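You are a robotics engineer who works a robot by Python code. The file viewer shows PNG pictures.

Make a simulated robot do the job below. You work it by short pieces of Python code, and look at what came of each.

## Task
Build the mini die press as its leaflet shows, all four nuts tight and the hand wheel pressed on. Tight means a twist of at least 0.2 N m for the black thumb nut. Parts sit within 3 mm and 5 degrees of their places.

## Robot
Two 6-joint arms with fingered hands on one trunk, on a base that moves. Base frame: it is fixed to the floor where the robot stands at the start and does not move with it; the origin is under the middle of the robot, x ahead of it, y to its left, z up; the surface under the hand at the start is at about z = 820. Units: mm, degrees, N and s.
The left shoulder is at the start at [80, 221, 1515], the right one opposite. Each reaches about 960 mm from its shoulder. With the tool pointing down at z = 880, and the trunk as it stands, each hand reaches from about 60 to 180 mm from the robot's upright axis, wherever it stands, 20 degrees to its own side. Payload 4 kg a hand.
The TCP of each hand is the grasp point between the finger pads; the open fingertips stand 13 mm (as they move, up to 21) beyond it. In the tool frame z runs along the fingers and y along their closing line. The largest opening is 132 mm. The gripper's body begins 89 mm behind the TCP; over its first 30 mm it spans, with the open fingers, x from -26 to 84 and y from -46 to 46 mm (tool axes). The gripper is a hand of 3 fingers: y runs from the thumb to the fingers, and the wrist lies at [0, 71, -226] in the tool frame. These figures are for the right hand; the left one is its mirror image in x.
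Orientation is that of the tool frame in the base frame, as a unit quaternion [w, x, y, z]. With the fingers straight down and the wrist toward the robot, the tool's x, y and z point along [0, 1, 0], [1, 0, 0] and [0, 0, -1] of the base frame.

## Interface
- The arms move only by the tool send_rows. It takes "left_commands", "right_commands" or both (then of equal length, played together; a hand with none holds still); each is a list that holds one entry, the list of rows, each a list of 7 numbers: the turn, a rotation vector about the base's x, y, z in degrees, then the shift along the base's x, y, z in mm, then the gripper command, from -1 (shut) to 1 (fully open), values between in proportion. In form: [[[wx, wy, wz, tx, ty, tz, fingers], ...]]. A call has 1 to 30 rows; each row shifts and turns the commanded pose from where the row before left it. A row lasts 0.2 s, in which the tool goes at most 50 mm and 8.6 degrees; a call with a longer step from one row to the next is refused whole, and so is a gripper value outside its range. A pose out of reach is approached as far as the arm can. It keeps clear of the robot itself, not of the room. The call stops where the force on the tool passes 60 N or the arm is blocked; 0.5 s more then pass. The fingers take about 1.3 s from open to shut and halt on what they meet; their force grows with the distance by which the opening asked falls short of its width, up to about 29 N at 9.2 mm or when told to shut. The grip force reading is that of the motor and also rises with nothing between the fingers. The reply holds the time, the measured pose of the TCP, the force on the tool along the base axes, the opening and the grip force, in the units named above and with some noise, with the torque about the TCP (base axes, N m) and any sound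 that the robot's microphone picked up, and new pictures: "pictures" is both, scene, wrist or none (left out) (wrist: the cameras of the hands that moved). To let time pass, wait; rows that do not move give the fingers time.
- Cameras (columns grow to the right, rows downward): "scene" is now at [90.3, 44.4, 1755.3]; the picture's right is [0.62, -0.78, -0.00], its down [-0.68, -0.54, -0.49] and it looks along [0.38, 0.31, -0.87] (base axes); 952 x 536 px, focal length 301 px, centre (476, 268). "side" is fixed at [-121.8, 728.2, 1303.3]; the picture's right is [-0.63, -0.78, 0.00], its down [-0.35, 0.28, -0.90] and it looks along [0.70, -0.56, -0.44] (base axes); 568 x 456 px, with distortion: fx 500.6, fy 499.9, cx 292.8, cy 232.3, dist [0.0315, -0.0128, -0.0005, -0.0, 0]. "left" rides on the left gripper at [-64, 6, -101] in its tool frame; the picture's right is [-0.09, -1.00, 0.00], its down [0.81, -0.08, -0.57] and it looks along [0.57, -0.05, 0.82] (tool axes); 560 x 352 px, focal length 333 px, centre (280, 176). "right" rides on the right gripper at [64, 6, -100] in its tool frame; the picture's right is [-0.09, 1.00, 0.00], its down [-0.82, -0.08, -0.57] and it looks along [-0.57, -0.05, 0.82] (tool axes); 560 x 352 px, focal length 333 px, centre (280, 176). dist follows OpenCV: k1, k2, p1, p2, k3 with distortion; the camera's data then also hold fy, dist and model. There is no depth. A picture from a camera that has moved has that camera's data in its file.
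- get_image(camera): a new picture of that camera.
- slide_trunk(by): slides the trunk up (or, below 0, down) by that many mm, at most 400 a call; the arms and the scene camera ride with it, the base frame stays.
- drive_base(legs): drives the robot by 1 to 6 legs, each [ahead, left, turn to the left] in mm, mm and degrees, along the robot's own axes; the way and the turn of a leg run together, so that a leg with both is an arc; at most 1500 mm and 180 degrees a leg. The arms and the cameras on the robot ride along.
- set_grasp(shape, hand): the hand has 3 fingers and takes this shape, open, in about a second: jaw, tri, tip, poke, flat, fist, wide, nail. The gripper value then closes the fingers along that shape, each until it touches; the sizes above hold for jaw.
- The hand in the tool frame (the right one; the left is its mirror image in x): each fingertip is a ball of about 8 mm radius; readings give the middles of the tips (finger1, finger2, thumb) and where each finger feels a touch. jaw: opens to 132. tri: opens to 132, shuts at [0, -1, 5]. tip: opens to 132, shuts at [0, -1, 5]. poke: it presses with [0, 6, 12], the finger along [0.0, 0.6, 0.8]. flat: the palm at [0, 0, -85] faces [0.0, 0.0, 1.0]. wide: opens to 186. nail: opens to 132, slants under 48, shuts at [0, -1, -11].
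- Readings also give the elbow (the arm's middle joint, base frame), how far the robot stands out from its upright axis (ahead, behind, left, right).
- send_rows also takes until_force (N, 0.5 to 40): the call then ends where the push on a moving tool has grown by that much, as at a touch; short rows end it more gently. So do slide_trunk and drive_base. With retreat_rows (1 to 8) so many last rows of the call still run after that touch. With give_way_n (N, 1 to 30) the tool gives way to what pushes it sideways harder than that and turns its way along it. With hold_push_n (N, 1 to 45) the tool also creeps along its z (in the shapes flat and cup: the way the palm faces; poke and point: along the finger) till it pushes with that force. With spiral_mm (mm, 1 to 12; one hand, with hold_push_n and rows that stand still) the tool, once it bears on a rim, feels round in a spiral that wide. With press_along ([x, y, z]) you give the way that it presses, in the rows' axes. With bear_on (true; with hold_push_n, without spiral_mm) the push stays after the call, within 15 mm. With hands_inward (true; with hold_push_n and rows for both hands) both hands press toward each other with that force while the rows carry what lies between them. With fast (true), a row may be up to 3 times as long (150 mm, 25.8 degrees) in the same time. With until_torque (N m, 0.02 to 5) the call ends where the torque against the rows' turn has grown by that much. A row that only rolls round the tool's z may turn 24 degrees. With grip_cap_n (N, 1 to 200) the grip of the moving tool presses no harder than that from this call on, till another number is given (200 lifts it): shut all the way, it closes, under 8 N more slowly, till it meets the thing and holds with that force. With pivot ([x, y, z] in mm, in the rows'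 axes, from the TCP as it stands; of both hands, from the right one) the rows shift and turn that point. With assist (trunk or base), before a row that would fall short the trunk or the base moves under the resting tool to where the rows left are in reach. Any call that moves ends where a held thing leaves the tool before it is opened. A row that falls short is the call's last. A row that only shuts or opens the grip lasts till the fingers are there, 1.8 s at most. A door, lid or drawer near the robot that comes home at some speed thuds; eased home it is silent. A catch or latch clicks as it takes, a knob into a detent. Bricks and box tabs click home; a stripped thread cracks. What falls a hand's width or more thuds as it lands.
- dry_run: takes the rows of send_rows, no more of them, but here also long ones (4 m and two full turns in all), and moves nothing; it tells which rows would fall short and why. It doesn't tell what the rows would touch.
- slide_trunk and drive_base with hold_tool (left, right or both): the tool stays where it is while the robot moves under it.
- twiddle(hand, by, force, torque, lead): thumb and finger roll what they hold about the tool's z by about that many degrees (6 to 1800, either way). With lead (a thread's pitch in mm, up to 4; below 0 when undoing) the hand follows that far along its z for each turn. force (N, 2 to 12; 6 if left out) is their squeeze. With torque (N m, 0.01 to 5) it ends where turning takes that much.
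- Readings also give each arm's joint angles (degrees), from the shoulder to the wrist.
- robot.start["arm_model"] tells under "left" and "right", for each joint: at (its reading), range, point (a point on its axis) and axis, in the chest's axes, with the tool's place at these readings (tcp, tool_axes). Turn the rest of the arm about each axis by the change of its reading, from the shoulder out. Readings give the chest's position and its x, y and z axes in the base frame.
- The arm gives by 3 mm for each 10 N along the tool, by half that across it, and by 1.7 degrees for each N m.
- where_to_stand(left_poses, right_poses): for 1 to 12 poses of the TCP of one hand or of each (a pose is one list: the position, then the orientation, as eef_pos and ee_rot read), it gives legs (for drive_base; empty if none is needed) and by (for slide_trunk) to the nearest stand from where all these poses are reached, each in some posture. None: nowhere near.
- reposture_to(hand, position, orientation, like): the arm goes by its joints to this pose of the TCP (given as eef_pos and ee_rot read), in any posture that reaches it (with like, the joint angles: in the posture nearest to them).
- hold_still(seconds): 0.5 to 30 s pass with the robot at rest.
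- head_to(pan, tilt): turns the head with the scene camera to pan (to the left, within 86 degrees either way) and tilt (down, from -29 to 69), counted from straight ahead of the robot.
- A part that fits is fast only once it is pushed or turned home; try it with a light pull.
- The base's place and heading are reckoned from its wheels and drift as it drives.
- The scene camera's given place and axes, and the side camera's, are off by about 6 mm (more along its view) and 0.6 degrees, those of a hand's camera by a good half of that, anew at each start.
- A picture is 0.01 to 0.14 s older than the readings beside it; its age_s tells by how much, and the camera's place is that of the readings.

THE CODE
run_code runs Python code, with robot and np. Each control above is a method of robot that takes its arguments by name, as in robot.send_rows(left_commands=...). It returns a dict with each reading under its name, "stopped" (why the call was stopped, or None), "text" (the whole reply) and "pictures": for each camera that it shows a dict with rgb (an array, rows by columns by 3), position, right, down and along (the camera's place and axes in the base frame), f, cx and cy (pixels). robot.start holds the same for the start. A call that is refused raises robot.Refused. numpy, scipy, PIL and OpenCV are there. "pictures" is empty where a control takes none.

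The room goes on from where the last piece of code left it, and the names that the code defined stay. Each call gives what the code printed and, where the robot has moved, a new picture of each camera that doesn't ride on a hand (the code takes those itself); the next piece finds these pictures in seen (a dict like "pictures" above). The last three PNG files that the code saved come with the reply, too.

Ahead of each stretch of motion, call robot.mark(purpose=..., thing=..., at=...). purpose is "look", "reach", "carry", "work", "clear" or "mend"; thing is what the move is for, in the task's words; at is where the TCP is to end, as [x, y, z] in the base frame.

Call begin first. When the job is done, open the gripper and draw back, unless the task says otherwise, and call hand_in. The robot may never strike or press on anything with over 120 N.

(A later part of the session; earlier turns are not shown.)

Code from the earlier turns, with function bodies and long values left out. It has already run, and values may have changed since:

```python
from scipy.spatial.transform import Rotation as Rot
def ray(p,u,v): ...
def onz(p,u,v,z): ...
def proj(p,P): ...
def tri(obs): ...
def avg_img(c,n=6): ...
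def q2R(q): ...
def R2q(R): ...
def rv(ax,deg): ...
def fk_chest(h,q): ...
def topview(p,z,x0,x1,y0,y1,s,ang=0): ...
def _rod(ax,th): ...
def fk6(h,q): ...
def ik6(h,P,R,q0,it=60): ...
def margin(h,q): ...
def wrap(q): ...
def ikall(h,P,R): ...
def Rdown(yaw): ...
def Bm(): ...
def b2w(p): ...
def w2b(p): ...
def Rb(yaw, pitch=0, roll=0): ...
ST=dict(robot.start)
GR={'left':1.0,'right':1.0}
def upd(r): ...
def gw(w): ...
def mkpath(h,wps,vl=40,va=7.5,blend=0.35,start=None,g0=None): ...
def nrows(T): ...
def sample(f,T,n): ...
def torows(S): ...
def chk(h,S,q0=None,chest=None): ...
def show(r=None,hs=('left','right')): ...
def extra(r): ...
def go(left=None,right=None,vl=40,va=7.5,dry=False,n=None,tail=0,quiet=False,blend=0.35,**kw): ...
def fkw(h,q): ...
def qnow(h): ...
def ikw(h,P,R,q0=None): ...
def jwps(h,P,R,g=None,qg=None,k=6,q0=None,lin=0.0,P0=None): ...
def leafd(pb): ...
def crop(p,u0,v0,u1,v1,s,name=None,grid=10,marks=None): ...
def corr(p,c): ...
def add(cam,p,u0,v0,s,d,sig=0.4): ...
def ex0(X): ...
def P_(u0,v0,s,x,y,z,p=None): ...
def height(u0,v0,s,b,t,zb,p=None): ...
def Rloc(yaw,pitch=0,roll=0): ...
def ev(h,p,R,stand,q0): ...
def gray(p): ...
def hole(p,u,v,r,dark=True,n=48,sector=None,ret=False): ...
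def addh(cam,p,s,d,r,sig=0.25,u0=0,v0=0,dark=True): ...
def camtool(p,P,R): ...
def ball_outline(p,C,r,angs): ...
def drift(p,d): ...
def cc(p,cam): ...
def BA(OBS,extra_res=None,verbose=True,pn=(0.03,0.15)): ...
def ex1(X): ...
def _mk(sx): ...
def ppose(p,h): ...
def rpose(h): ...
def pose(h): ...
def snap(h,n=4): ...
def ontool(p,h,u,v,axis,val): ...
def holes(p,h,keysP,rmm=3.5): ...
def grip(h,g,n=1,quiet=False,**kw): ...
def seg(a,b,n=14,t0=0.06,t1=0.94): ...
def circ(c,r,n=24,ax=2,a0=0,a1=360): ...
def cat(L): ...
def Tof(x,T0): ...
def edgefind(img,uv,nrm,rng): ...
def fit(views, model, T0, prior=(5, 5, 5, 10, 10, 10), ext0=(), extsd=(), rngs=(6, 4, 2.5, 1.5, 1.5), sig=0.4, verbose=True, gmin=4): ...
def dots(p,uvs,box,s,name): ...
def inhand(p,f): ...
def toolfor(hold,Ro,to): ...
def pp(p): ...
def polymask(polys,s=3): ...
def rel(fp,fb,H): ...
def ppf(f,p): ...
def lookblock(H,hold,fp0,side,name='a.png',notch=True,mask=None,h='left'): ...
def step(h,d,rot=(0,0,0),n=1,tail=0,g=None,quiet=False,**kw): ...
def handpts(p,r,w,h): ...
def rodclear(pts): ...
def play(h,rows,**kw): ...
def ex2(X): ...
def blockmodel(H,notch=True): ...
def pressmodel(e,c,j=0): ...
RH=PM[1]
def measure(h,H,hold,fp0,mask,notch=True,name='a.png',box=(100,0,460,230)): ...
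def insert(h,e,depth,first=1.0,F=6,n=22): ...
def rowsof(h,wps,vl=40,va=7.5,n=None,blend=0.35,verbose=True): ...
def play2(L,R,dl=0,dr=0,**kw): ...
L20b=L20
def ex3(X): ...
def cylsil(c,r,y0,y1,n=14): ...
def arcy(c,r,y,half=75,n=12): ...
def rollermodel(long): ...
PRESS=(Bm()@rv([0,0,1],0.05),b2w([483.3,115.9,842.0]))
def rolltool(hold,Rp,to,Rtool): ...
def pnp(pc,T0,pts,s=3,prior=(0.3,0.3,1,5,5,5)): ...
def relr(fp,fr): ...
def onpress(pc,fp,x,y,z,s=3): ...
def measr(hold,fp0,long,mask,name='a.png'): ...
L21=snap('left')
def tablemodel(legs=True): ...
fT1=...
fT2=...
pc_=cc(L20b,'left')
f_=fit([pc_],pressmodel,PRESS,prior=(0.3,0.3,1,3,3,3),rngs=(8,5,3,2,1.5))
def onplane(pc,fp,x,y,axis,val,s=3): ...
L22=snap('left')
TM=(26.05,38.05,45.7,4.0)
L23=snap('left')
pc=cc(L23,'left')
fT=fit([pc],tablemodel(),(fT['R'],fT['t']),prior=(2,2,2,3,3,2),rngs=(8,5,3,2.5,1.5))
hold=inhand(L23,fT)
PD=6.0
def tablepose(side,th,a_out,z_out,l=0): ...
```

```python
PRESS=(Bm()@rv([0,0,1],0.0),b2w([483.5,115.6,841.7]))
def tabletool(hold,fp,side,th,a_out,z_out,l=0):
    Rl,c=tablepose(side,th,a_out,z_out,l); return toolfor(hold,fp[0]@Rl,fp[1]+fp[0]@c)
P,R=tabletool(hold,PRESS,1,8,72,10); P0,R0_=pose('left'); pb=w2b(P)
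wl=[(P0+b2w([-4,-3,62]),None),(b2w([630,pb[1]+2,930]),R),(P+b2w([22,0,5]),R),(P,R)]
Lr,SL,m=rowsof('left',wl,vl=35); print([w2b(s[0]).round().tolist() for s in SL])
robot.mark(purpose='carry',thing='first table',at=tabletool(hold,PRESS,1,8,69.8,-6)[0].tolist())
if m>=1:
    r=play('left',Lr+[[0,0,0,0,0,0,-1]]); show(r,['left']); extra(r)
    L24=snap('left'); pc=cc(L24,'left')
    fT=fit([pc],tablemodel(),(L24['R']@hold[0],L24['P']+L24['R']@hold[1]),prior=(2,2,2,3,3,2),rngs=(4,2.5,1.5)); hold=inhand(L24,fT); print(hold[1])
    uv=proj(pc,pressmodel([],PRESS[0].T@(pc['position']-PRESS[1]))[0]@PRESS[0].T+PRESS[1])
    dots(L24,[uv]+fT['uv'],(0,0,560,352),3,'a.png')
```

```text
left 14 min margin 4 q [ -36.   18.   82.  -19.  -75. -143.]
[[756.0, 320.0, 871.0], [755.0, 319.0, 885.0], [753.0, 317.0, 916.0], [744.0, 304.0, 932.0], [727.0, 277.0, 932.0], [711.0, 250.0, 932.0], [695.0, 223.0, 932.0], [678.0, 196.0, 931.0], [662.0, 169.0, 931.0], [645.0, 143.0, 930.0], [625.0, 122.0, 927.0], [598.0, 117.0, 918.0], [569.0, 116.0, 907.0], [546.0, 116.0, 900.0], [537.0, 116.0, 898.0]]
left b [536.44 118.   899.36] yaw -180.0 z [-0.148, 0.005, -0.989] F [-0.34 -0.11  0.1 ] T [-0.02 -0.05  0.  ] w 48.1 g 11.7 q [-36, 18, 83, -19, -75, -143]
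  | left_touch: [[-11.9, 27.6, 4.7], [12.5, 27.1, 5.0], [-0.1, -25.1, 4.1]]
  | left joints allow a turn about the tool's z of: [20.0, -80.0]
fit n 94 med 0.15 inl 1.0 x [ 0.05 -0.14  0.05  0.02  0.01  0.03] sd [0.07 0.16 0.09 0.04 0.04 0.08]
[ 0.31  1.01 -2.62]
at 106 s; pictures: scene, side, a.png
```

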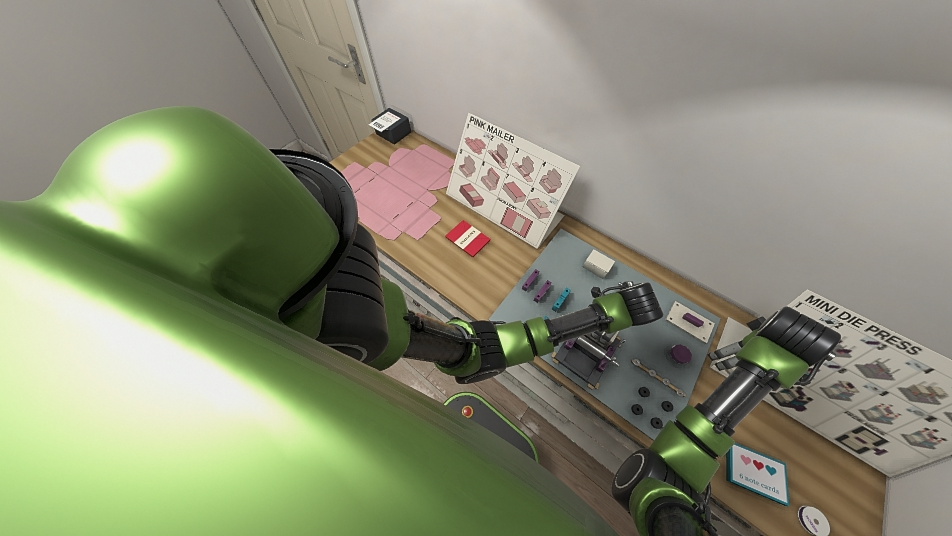

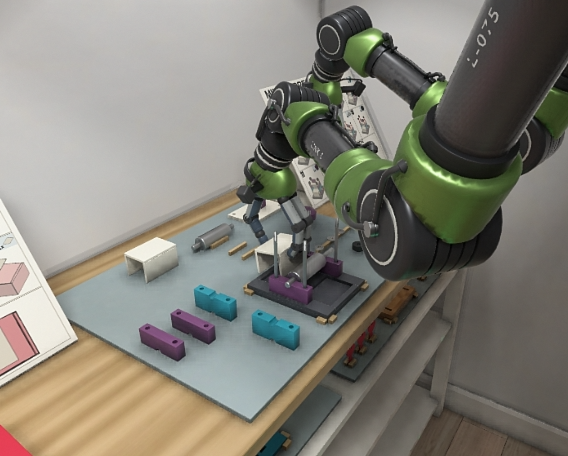

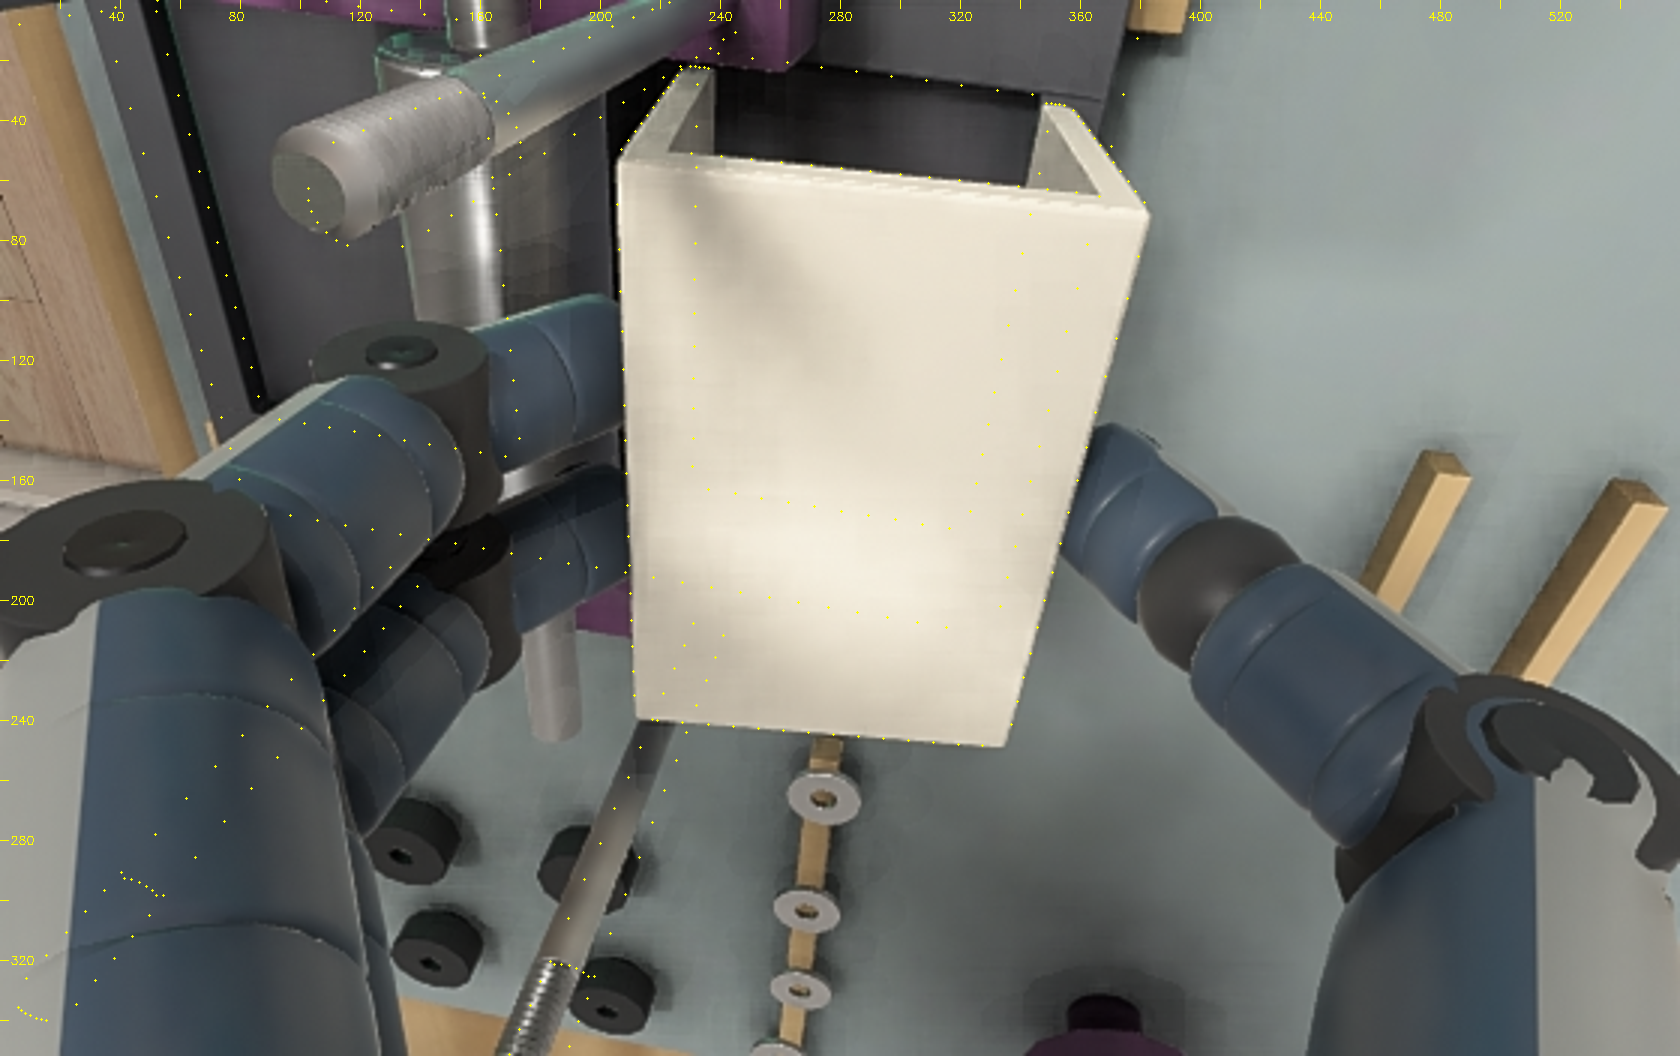

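```python
MASKT=polymask([[(615,150),(680,62),(718,66),(716,150),(1030,178),(1040,98),(1072,100),(1152,210),(1100,420),(1240,510),(1500,670),(1680,760),(1680,1056),(1300,1056),(1330,860),(1190,690),(1060,560),(1008,750),(632,722),(628,580),(520,640),(370,840),(410,1056),(0,1056),(0,500),(180,470),(320,340),(470,325),(615,290)]])
pc['mask']=MASKT
T=pnp(pc,PRESS,[((28,49,RH),(308,195)),((70.6,38.7,0),(1041,93)),((80.2,38.7,0),(1101,101)),((-70.6,-38.7,0),(254,415))])
fpT=fit([pc],pressmodel,T,prior=(0.2,0.2,0.5,1,1,1),rngs=(3,2,1.5,1.5))
def relt(fp,fT,side):
    R=fp['R'].T@fT['R']; t=fp['R'].T@(fT['t']-fp['t']); o=[t+R@[side*TM[0],s*TM[1],-TM[2]] for s in(1,-1)]
    print('outer leg L',o[0],'R',o[1],'mid',(o[0]+o[1])/2,'rot',Rot.from_matrix(R).as_rotvec(degrees=True)); return (o[0]+o[1])/2,Rot.from_matrix(R).as_rotvec(degrees=True)
print(w2b(fpT['t'])); relt(fpT,fT,1)
dots(L24,fpT['uv']+fT['uv'],(0,0,420,352),3,'a.png')
```

```text
pnp [ 0.01  0.11  0.17 -2.35  0.2  -0.27] 1.003451954866705
fit n 111 med 0.2 inl 0.77 x [-0.12  0.03 -0.12  0.38  0.2   0.61] sd [0.03 0.03 0.06 0.09 0.09 0.13]
[481.54 116.   842.04]
outer leg L [74.05 39.69 11.62] R [ 73.99 -36.41  11.36] mid [74.02  1.64 11.49] rot [ 0.19  7.5  -0.04]
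at 106 s; pictures: a.png
```

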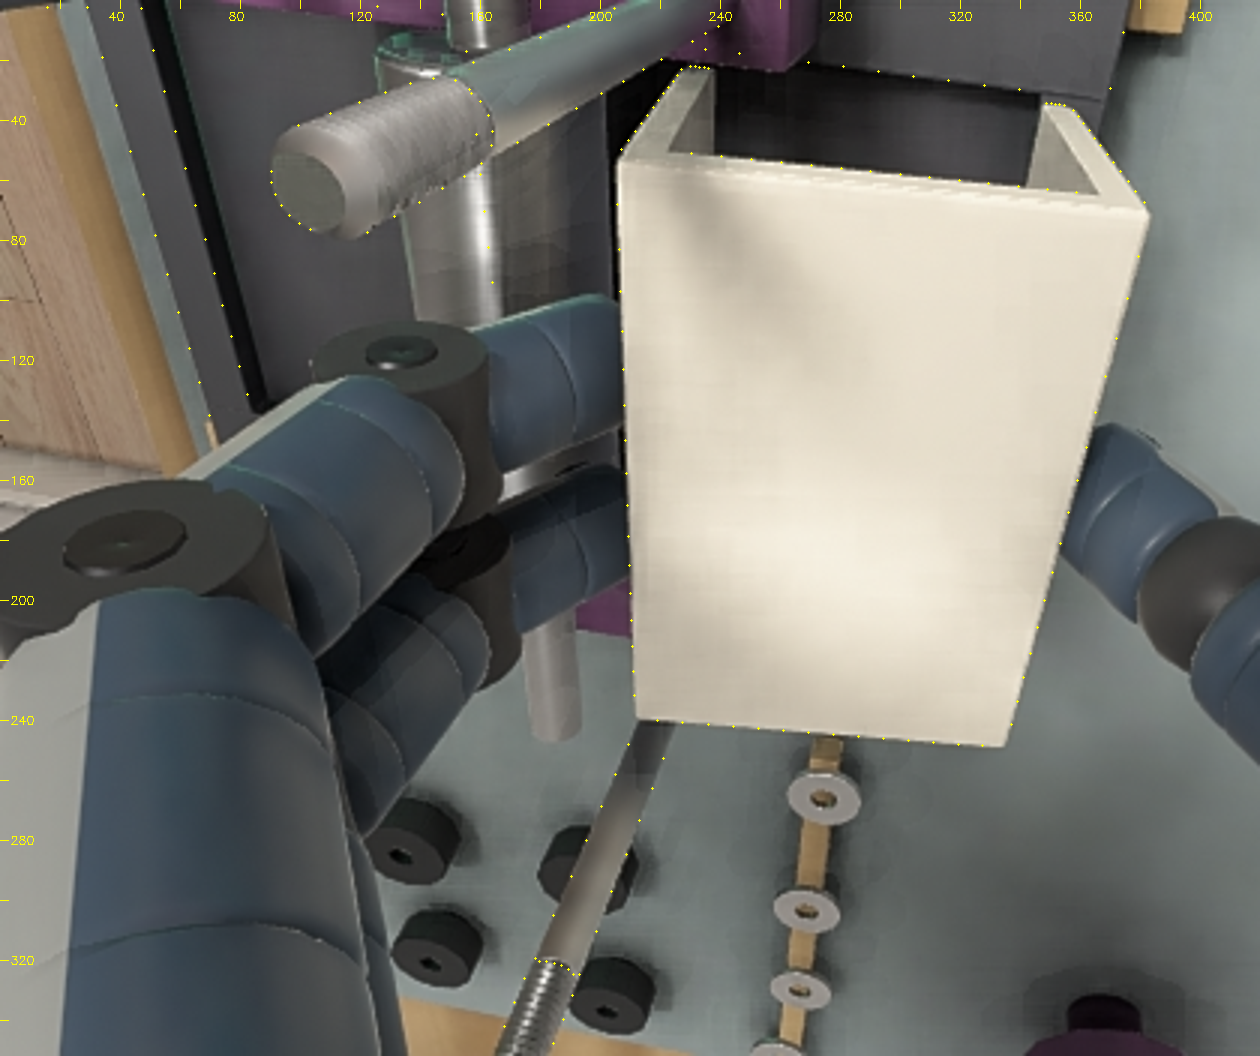

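```python
def meast(hold,fp0,side,mask,name='a.png'):
    p=snap('left'); pc=cc(p,'left')
    fT=fit([pc],tablemodel(),(p['R']@hold[0],p['P']+p['R']@hold[1]),prior=(2,2,2,3,3,2),rngs=(4,2.5,1.5))
    pc['mask']=mask
    fp=fit([pc],pressmodel,(fp0['R'],fp0['t']),prior=(0.2,0.2,0.5,2,2,2),rngs=(10,7,4,2.5,1.5,1.5))
    o,rot=relt(fp,fT,side); dots(p,fp['uv']+fT['uv'],(0,0,560,352),2.8,name); return p,fp,fT,o,rot
step('left',[-4.6,-1.6,-9],[0,0.5,0],n=2,tail=1)
p,fpT,fT,o,rot=meast(hold,fpT,1,MASKT)
```

```text
left b [531.71 114.82 890.59] yaw -180.0 z [-0.161, 0.009, -0.987] F [ 0.46 -0.55 -0.8 ] T [0.01 0.03 0.02] w 48.1 g 11.5 q [-36, 18, 81, -19, -75, -142]
  | left_touch: [[-12.2, 27.3, 5.4], [12.5, 26.8, 5.5], [0.1, -24.9, 4.0]]
  | left joints allow a turn about the tool's z of: [20.0, -80.0]
fit n 94 med 0.14 inl 1.0 x [ 0.09  0.1  -0.04  0.03  0.02  0.04] sd [0.07 0.15 0.07 0.04 0.03 0.08]
fit n 102 med 0.29 inl 0.77 x [ 0.04 -0.12  0.08  0.76 -0.91 -0.34] sd [0.04 0.02 0.06 0.08 0.1  0.11]
outer leg L [68.03 37.55  2.92] R [ 67.72 -38.55   2.37] mid [67.87 -0.5   2.64] rot [ 0.43  8.5  -0.21]
at 107 s; pictures: scene, side, a.png
```

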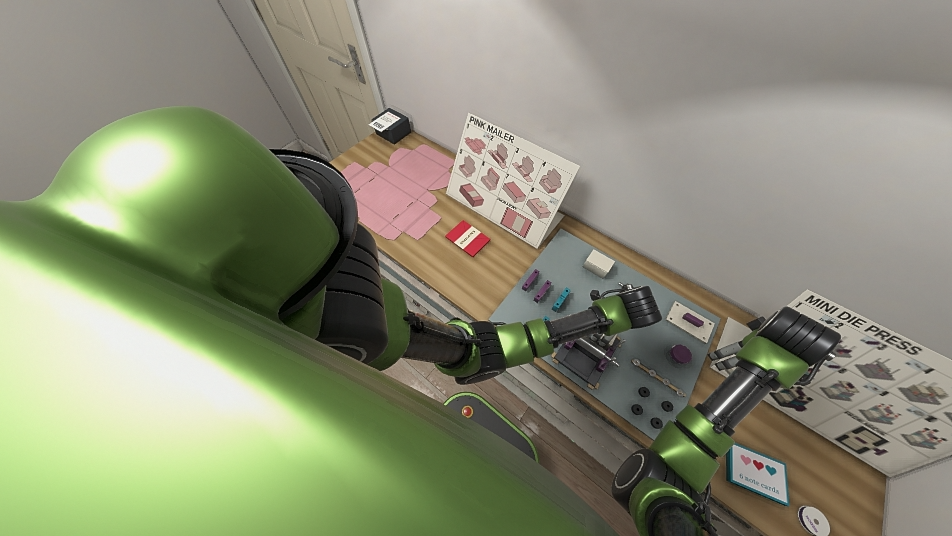

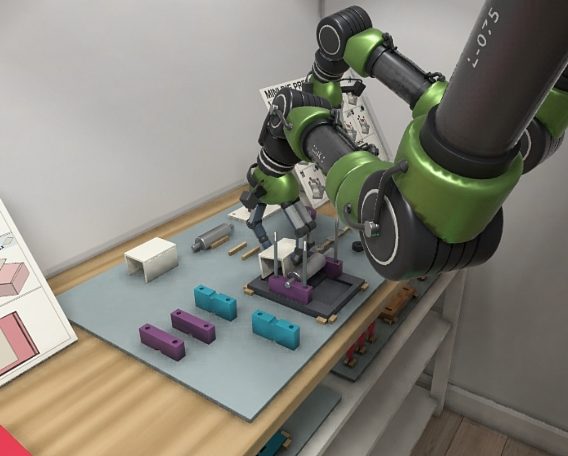

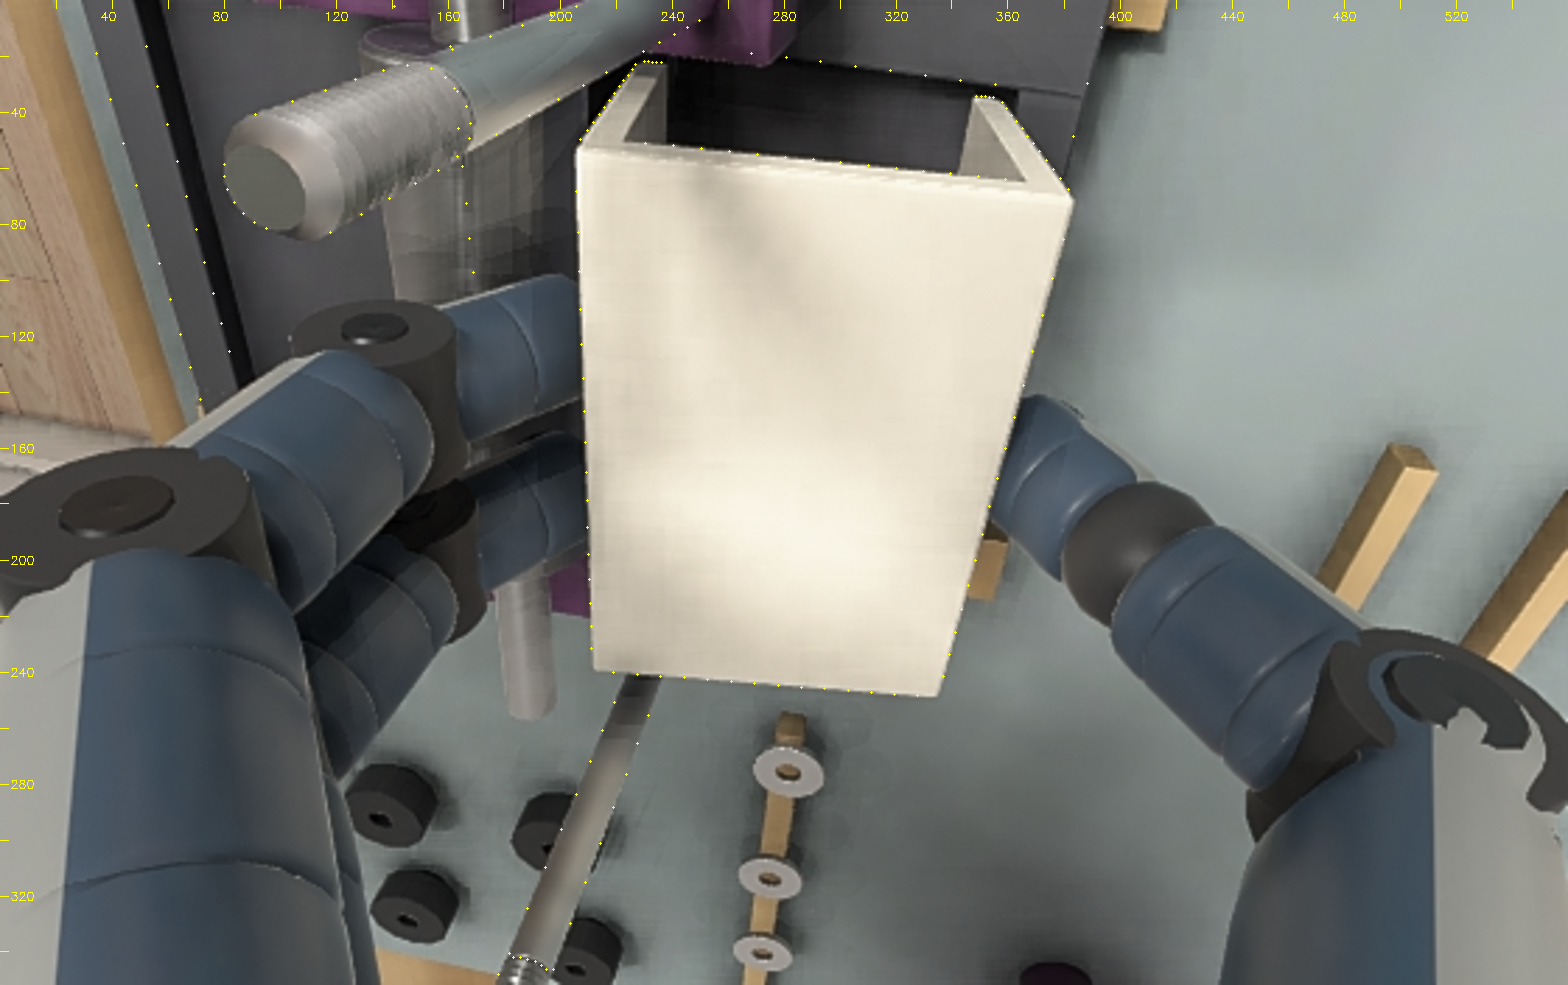

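```python
def seq(h,ds,**kw):
    g=GR[h]; rows=[[0,0,0,*map(float,b2w(d)),g] for d in ds]
    r=play(h,rows,**kw); show(r,[h]); extra(r); return r
seq('left',[[0.4,0.45,-1.5],[0.2,0,-1.7],[0.4,0,-1.8],[0.5,0,-1.8],[0.6,0,-1.5],[0.2,0,-0.8],[0,0,0]],until_force=3)
p,fpT,fT,o,rot=meast(hold,fpT,1,MASKT)
```

```text
STOPPED: stopped in row 7 (left hand): the force on the tool changed by as much as was asked; the commanded pose now lies on the row's line, as far along as the tool got
left b [533.73 115.65 881.9 ] yaw -180.0 z [-0.163, 0.009, -0.987] F [-1.88  0.34  0.7 ] T [-0.03  0.04 -0.01] w 48.1 g 11.8 q [-36, 18, 79, -19, -73, -142]
  | left_touch: [[-11.8, 27.5, 5.2], [11.8, 27.2, 5.2], [-0.1, -25.8, 4.0]]
  | left joints allow a turn about the tool's z of: [20.0, -90.0]
  | stopped in row 7 (left hand): the force on the tool changed by as much as was asked; the commanded pose now lies on the row's line, as far along as the tool got
fit n 94 med 0.18 inl 0.94 x [-0.39  0.29 -0.02 -0.11  0.06  0.18] sd [0.08 0.16 0.09 0.04 0.04 0.08]
fit n 90 med 0.27 inl 0.77 x [ 0.03 -0.04 -0.11  0.    0.7   0.38] sd [0.04 0.02 0.05 0.06 0.09 0.08]
outer leg L [69.54 37.49 -6.46] R [ 69.49 -38.61  -6.36] mid [69.52 -0.56 -6.41] rot [-0.07  8.83 -0.04]
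at 109 s; pictures: scene, side, a.png
```

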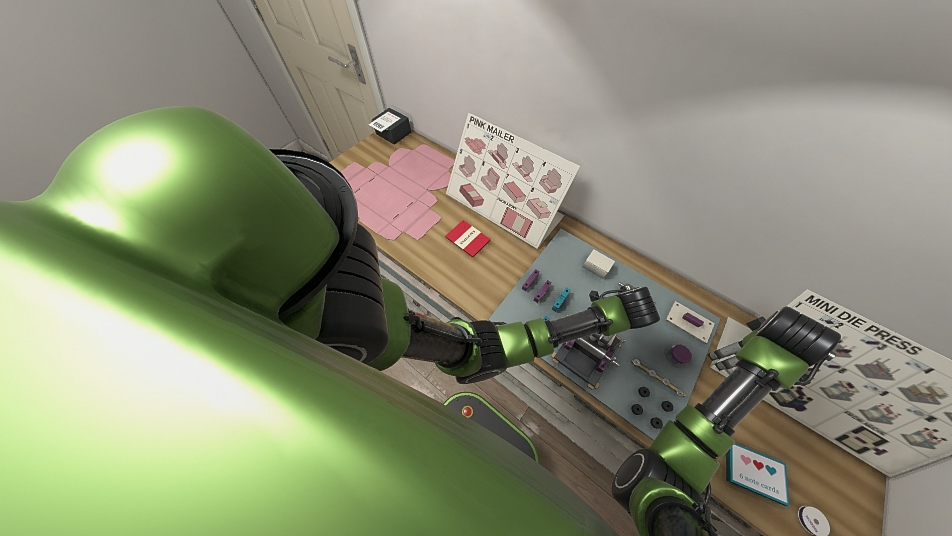

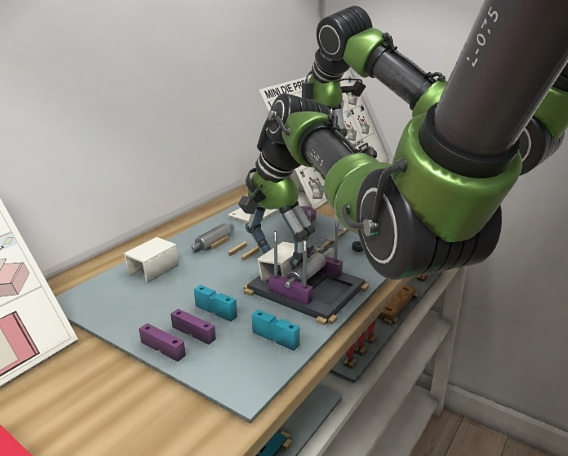

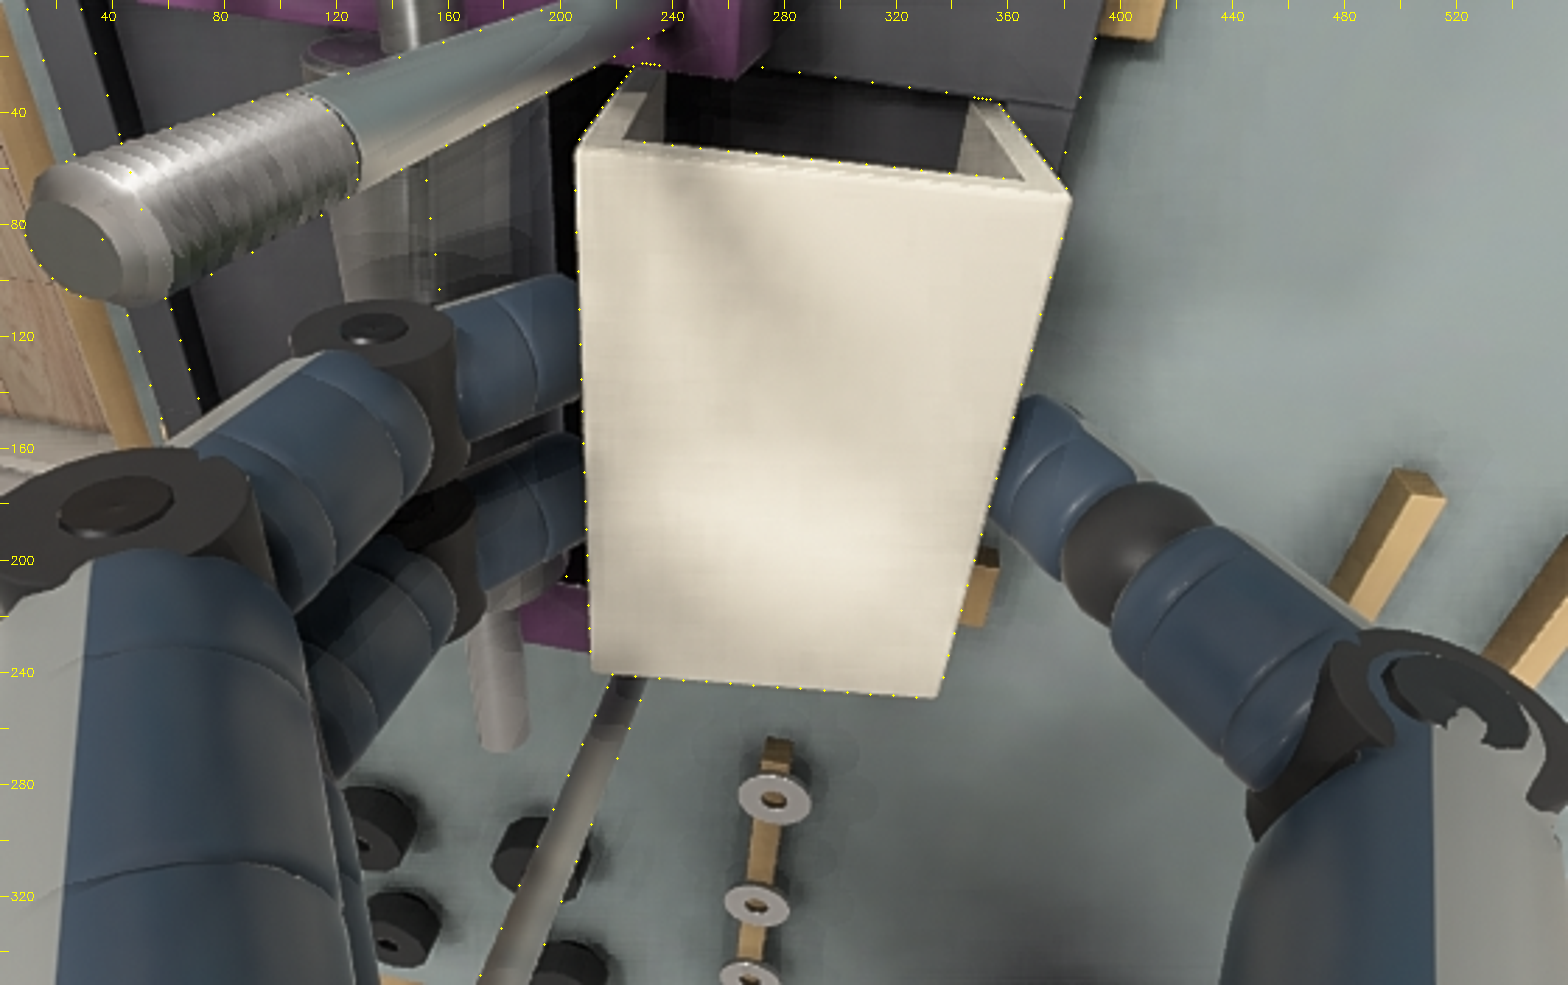

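```python
robot.mark(purpose='clear',thing='first table',at=(pose('left')[0]+[0,0,40]).tolist())
grip('left',gw(59))
r=play('left',[[0,0,0,*map(float,b2w([-1,0,4])),gw(66)],[0,0,0,*map(float,b2w([0,0,8])),gw(68)],[0,0,0,*map(float,b2w([0,0,14])),gw(68)]]); show(r,['left']); extra(r)
L25=snap('left'); pc=cc(L25,'left'); pc['mask']=MASKT
fp_=fit([pc],pressmodel,(fpT['R'],fpT['t']),prior=(0.2,0.2,0.5,2,2,2),rngs=(10,7,4,2.5,1.5,1.5))
fT_=fit([cc(L25,'left')],tablemodel(False),(fp_['R'],ppf(fp_,[43.9,0,39.7])),prior=(2,2,2,3,3,2),rngs=(10,6,4,2.5,1.5)); relt(fp_,fT_,1)
dots(L25,fp_['uv']+fT_['uv'],(0,0,560,352),2.8,'a.png')
```

```text
left b [535.04 115.5  881.86] yaw -179.9 z [-0.163, 0.007, -0.987] F [ 1.16 -0.65  1.1 ] T [-0.02 -0.    0.05] w 56.8 g 0.1 q [-36, 18, 80, -19, -73, -142]
  | left_touch: [[-11.0, 39.9, 10.7], [11.6, 40.9, 10.2], -]
  | left joints allow a turn about the tool's z of: [20.0, -90.0]
[[-11.7, 36.2, 4.2], [11.3, 37.0, 4.2], [0.1, -36.8, 3.3]]
left b [533.51 116.64 906.14] yaw -180.0 z [-0.163, 0.007, -0.987] F [0.28 0.96 0.2 ] T [ 0.01  0.01 -0.01] w 68.6 g 0.0 q [-36, 18, 84, -19, -77, -143]
  | left joints allow a turn about the tool's z of: [20.0, -80.0]
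fit n 102 med 0.25 inl 0.79 x [-0.14  0.18  0.07  0.66  0.2   0.11] sd [0.04 0.03 0.05 0.08 0.11 0.13]
fit n 100 med 0.16 inl 0.98 x [-0.24  0.09 -0.14  0.64 -0.3  -0.11] sd [0.15 0.24 0.1  0.04 0.05 0.12]
outer leg L [70.61 37.49 -6.31] R [ 70.42 -38.61  -5.99] mid [70.52 -0.56 -6.15] rot [-0.24  0.09 -0.14]
at 112 s; pictures: scene, side, a.png
```

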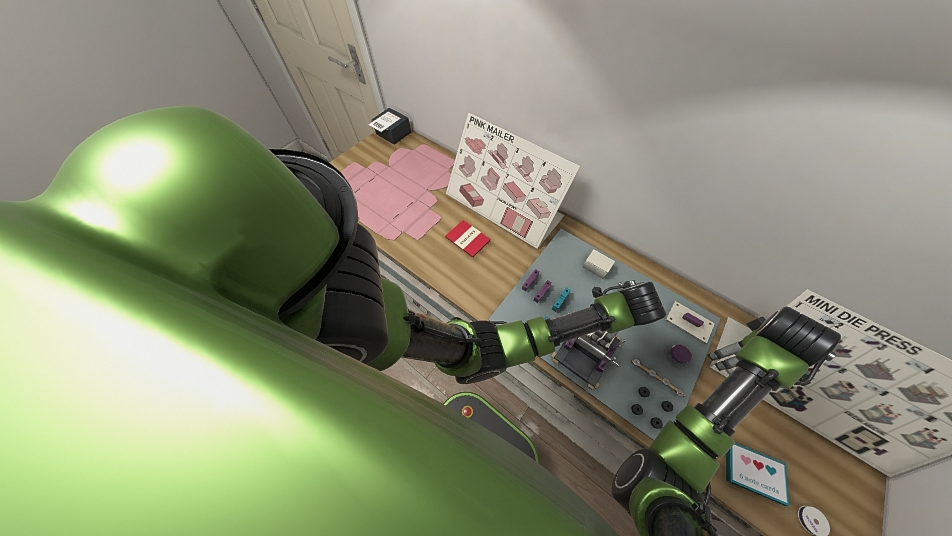

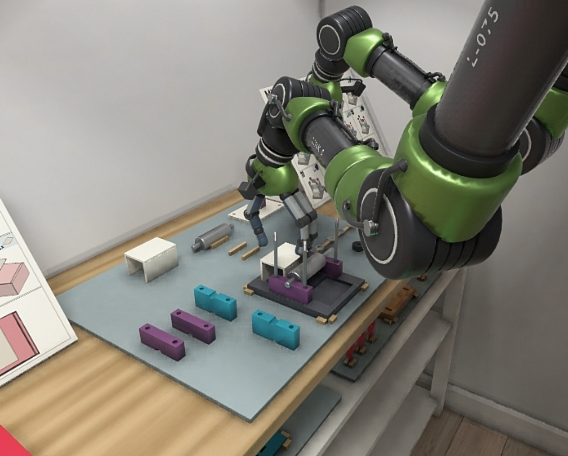

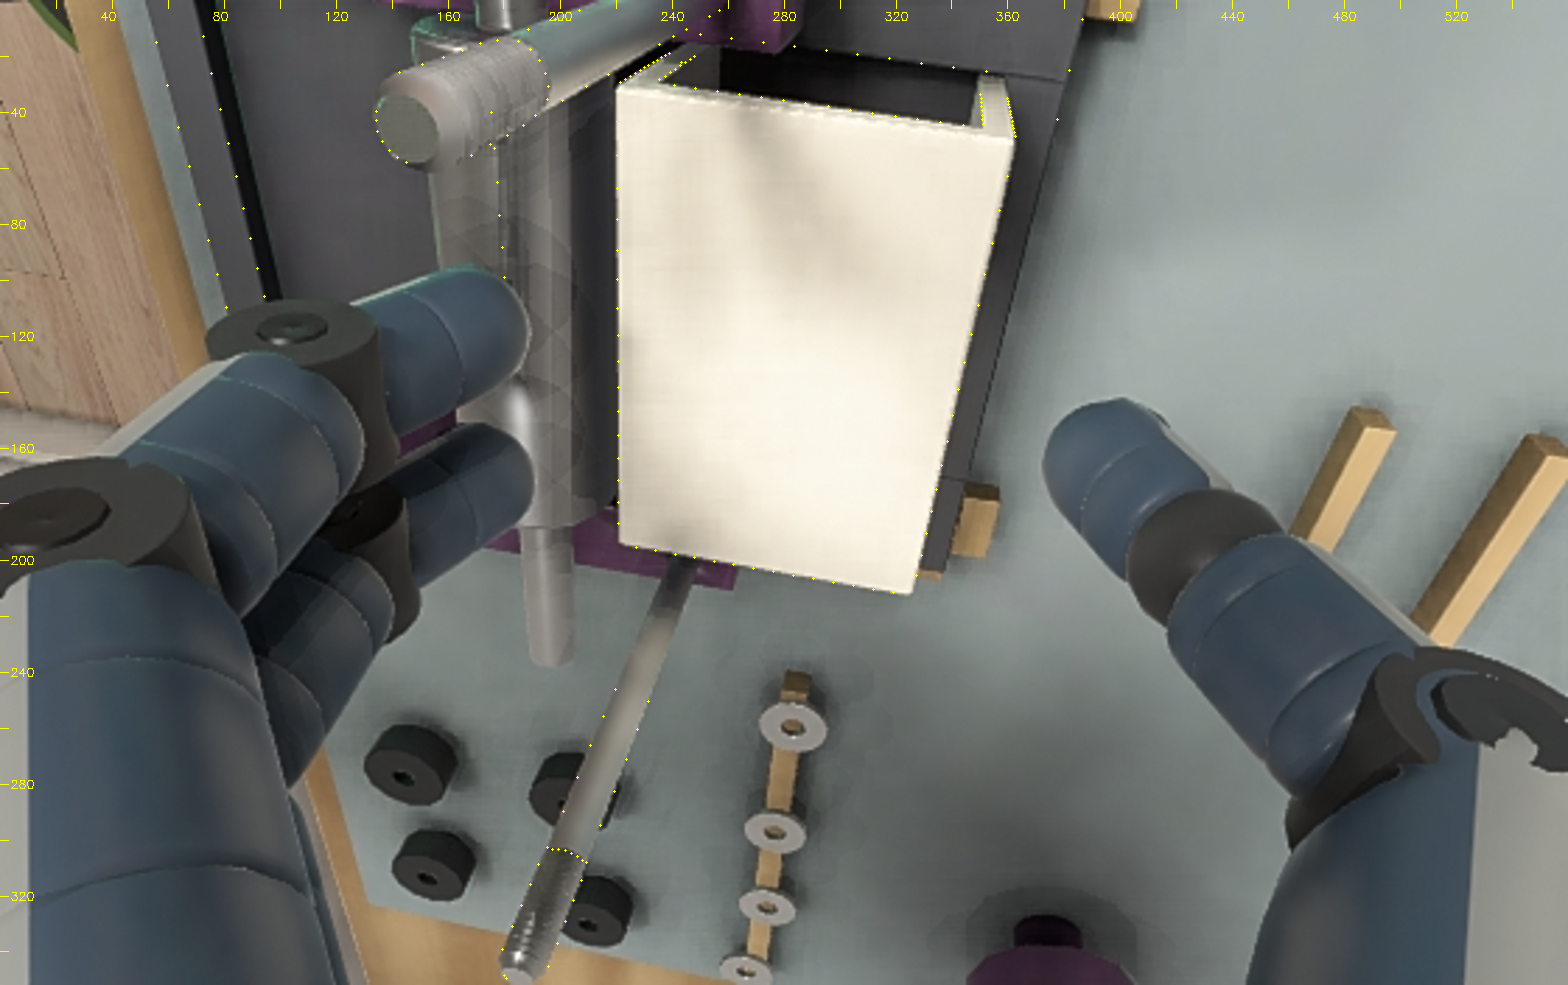

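```python
robot.mark(purpose='reach',thing='second table',at=b2w([750,218.5,871.5]).tolist())
go(left=[(b2w([630,120,918]),Rb(180,-4)),(b2w([750,218.5,910]),Rb(180),gw(66))])
L26=snap('left'); pc=cc(L26,'left')
fT=fit([pc],tablemodel(),(fT2['R'],fT2['t']),prior=(0.2,0.2,2,3,3,2),rngs=(10,6,4,2.5,1.5)); c=w2b(fT['t']); print(c)
dots(L26,fT['uv'],(100,0,460,300),3,'a.png')
if np.linalg.norm(c-w2b(fT2['t']))<4:
    go(left=[(b2w([c[0]+0.8,c[1],c[2]-1.6]),Rb(180))],vl=18,tail=1)
    L27=snap('left'); pc=cc(L27,'left')
    fT=fit([pc],tablemodel(),(fT['R'],fT['t']),prior=(0.2,0.2,2,3,3,2),rngs=(8,5,3,2.5,1.5)); print(w2b(fT['t']),inhand(L27,fT)[1])
```

```text
left b [749.79 218.77 911.53] yaw 179.9 z [-0.002, 0.003, -1.0] F [-0.25 -0.86 -0.8 ] T [-0.03  0.04  0.02] w 68.1 g 0.0 q [-18, 39, 49, -15, -50, -156]
  | left joints allow a turn about the tool's z of: [10.0, -40.0]
fit n 92 med 0.15 inl 1.0 x [-0.39  0.04 -0.18  0.08  2.09 -0.25] sd [0.1  0.14 0.09 0.05 0.05 0.12]
[749.35 220.62 873.23]
left b [749.66 220.   872.25] yaw 179.9 z [0.001, -0.005, -1.0] F [-0.57  0.9   0.1 ] T [-0.    0.02  0.  ] w 68.1 g 0.1 q [-18, 42, 38, -17, -42, -153]
  | left joints allow a turn about the tool's z of: [10.0, -20.0]
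fit n 93 med 0.17 inl 0.98 x [-0.14  0.12  0.05  0.24  0.65  0.53] sd [0.08 0.14 0.08 0.04 0.04 0.08]
[749.6  221.28 873.75] [-1.27  0.06 -1.51]
at 115 s; pictures: scene, side, a.png
```

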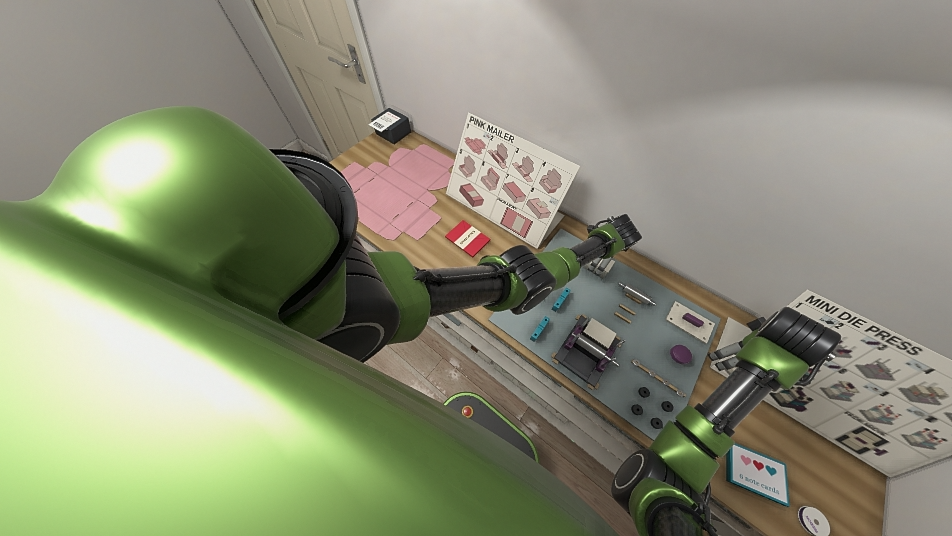

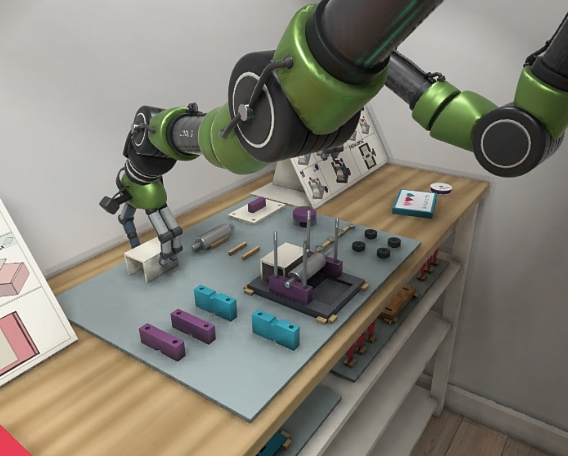

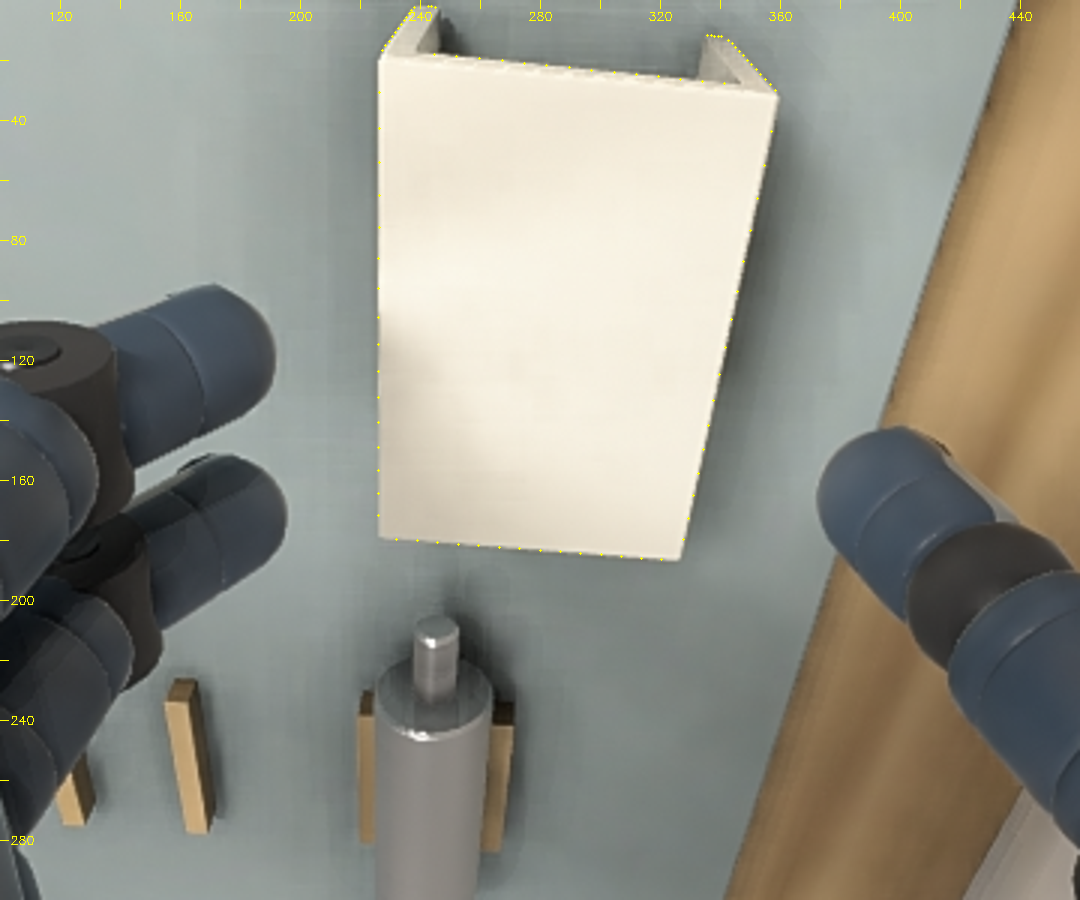

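```python
grip('left',-1,grip_cap_n=12)
L28=snap('left'); pc=cc(L28,'left')
fT=fit([pc],tablemodel(),(fT['R'],fT['t']),prior=(2,2,2,3,3,2),rngs=(8,5,3,2.5,1.5)); hold=inhand(L28,fT); print(hold[1],Rot.from_matrix(Bm().T@fT['R']).as_rotvec(degrees=True))
for th in (7,8,9):
    Rl,c=tablepose(-1,th,69.8,-PD); P,R=toolfor(hold,Rl,c)
    print(th,[ (round(np.hypot((P+R@t)[0]+0.5,(P+R@t)[2]-25.7)-22,1)) for t in L28['tips']])
PRESS=(Bm(),b2w([482.8,115.8,842]))
P,R=tabletool(hold,PRESS,-1,8,72,10); P0,R0_=pose('left'); pb=w2b(P)
wl=[(P0+b2w([-10,-8,60]),None),(b2w([625,pb[1],950]),None),(b2w([pb[0]+12,pb[1],950]),R),(b2w([pb[0]-1,pb[1],925]),R),(P,R)]
Lr,SL,m=rowsof('left',wl,vl=32); print([w2b(s[0]).round().tolist() for s in SL])
robot.mark(purpose='carry',thing='second table',at=tabletool(hold,PRESS,-1,8,69.8,-6)[0].tolist())
if m>=1 and ST['left_gripper_width']>45:
    r=play('left',Lr+[[0,0,0,0,0,0,-1]]); show(r,['left']); extra(r)
    L29=snap('left'); pc=cc(L29,'left')
    fT=fit([pc],tablemodel(),(L29['R']@hold[0],L29['P']+L29['R']@hold[1]),prior=(2,2,2,3,3,2),rngs=(4,2.5,1.5)); hold=inhand(L29,fT); print(hold[1])
    uv=proj(pc,pressmodel([],PRESS[0].T@(pc['position']-PRESS[1]))[0]@PRESS[0].T+PRESS[1])
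    dots(L29,[uv]+fT['uv'],(0,0,560,352),3,'a.png')
```

```text
left b [749.75 219.97 871.95] yaw 179.9 z [0.001, -0.005, -1.0] F [-0.19  0.06 -0.2 ] T [ 0.01  0.01 -0.03] w 48.2 g 11.3 q [-18, 42, 38, -17, -42, -153]
  | left_touch: [[-12.2, 26.4, 5.4], [11.0, 25.4, 4.8], [0.4, -25.6, 3.9]]
  | left joints allow a turn about the tool's z of: [10.0, -20.0]
[[-12.3, 31.6, 5.3], [12.2, 31.6, 4.9], [-0.4, -31.9, 2.7]]
fit n 93 med 0.18 inl 0.91 x [-0.44 -0.87  0.23 -0.36  0.08  1.23] sd [0.08 0.16 0.09 0.04 0.04 0.08]
[-1.38  0.51 -3.04] [-0.97 -0.64  0.23]
7 [np.float64(57.1), np.float64(57.3), np.float64(-0.1)]
8 [np.float64(57.7), np.float64(57.9), np.float64(1.1)]
9 [np.float64(58.4), np.float64(58.5), np.float64(2.3)]
left 17 min margin 16 q [ -52.   -1.  103.  -38.  -73. -126.]
[[750.0, 220.0, 872.0], [748.0, 218.0, 885.0], [743.0, 214.0, 913.0], [731.0, 205.0, 932.0], [710.0, 187.0, 937.0], [688.0, 168.0, 940.0], [666.0, 150.0, 943.0], [644.0, 133.0, 947.0], [619.0, 121.0, 949.0], [592.0, 115.0, 950.0], [564.0, 114.0, 950.0], [535.0, 114.0, 950.0], [505.0, 114.0, 950.0], [476.0, 114.0, 950.0], [448.0, 114.0, 949.0], [432.0, 114.0, 928.0], [431.0, 114.0, 907.0], [431.0, 114.0, 898.0]]
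left b [429.35 115.09 899.13] yaw 179.8 z [0.127, 0.016, -0.992] F [-0.36 -0.52 -0.3 ] T [-0.02  0.01  0.05] w 47.9 g 12.2 q [-52, 0, 103, -38, -74, -126]
  | left_touch: [[-11.7, 26.0, 4.7], [11.0, 26.3, 5.5], [0.0, -26.9, 4.5]]
  | left joints allow a turn about the tool's z of: [30.0, -70.0]
fit n 94 med 0.15 inl 0.98 x [ 0.34 -0.36 -0.16  0.01 -0.05  0.1 ] sd [0.07 0.15 0.08 0.04 0.03 0.07]
[-1.33  0.5  -3.15]
at 121 s; pictures: scene, side, a.png
```

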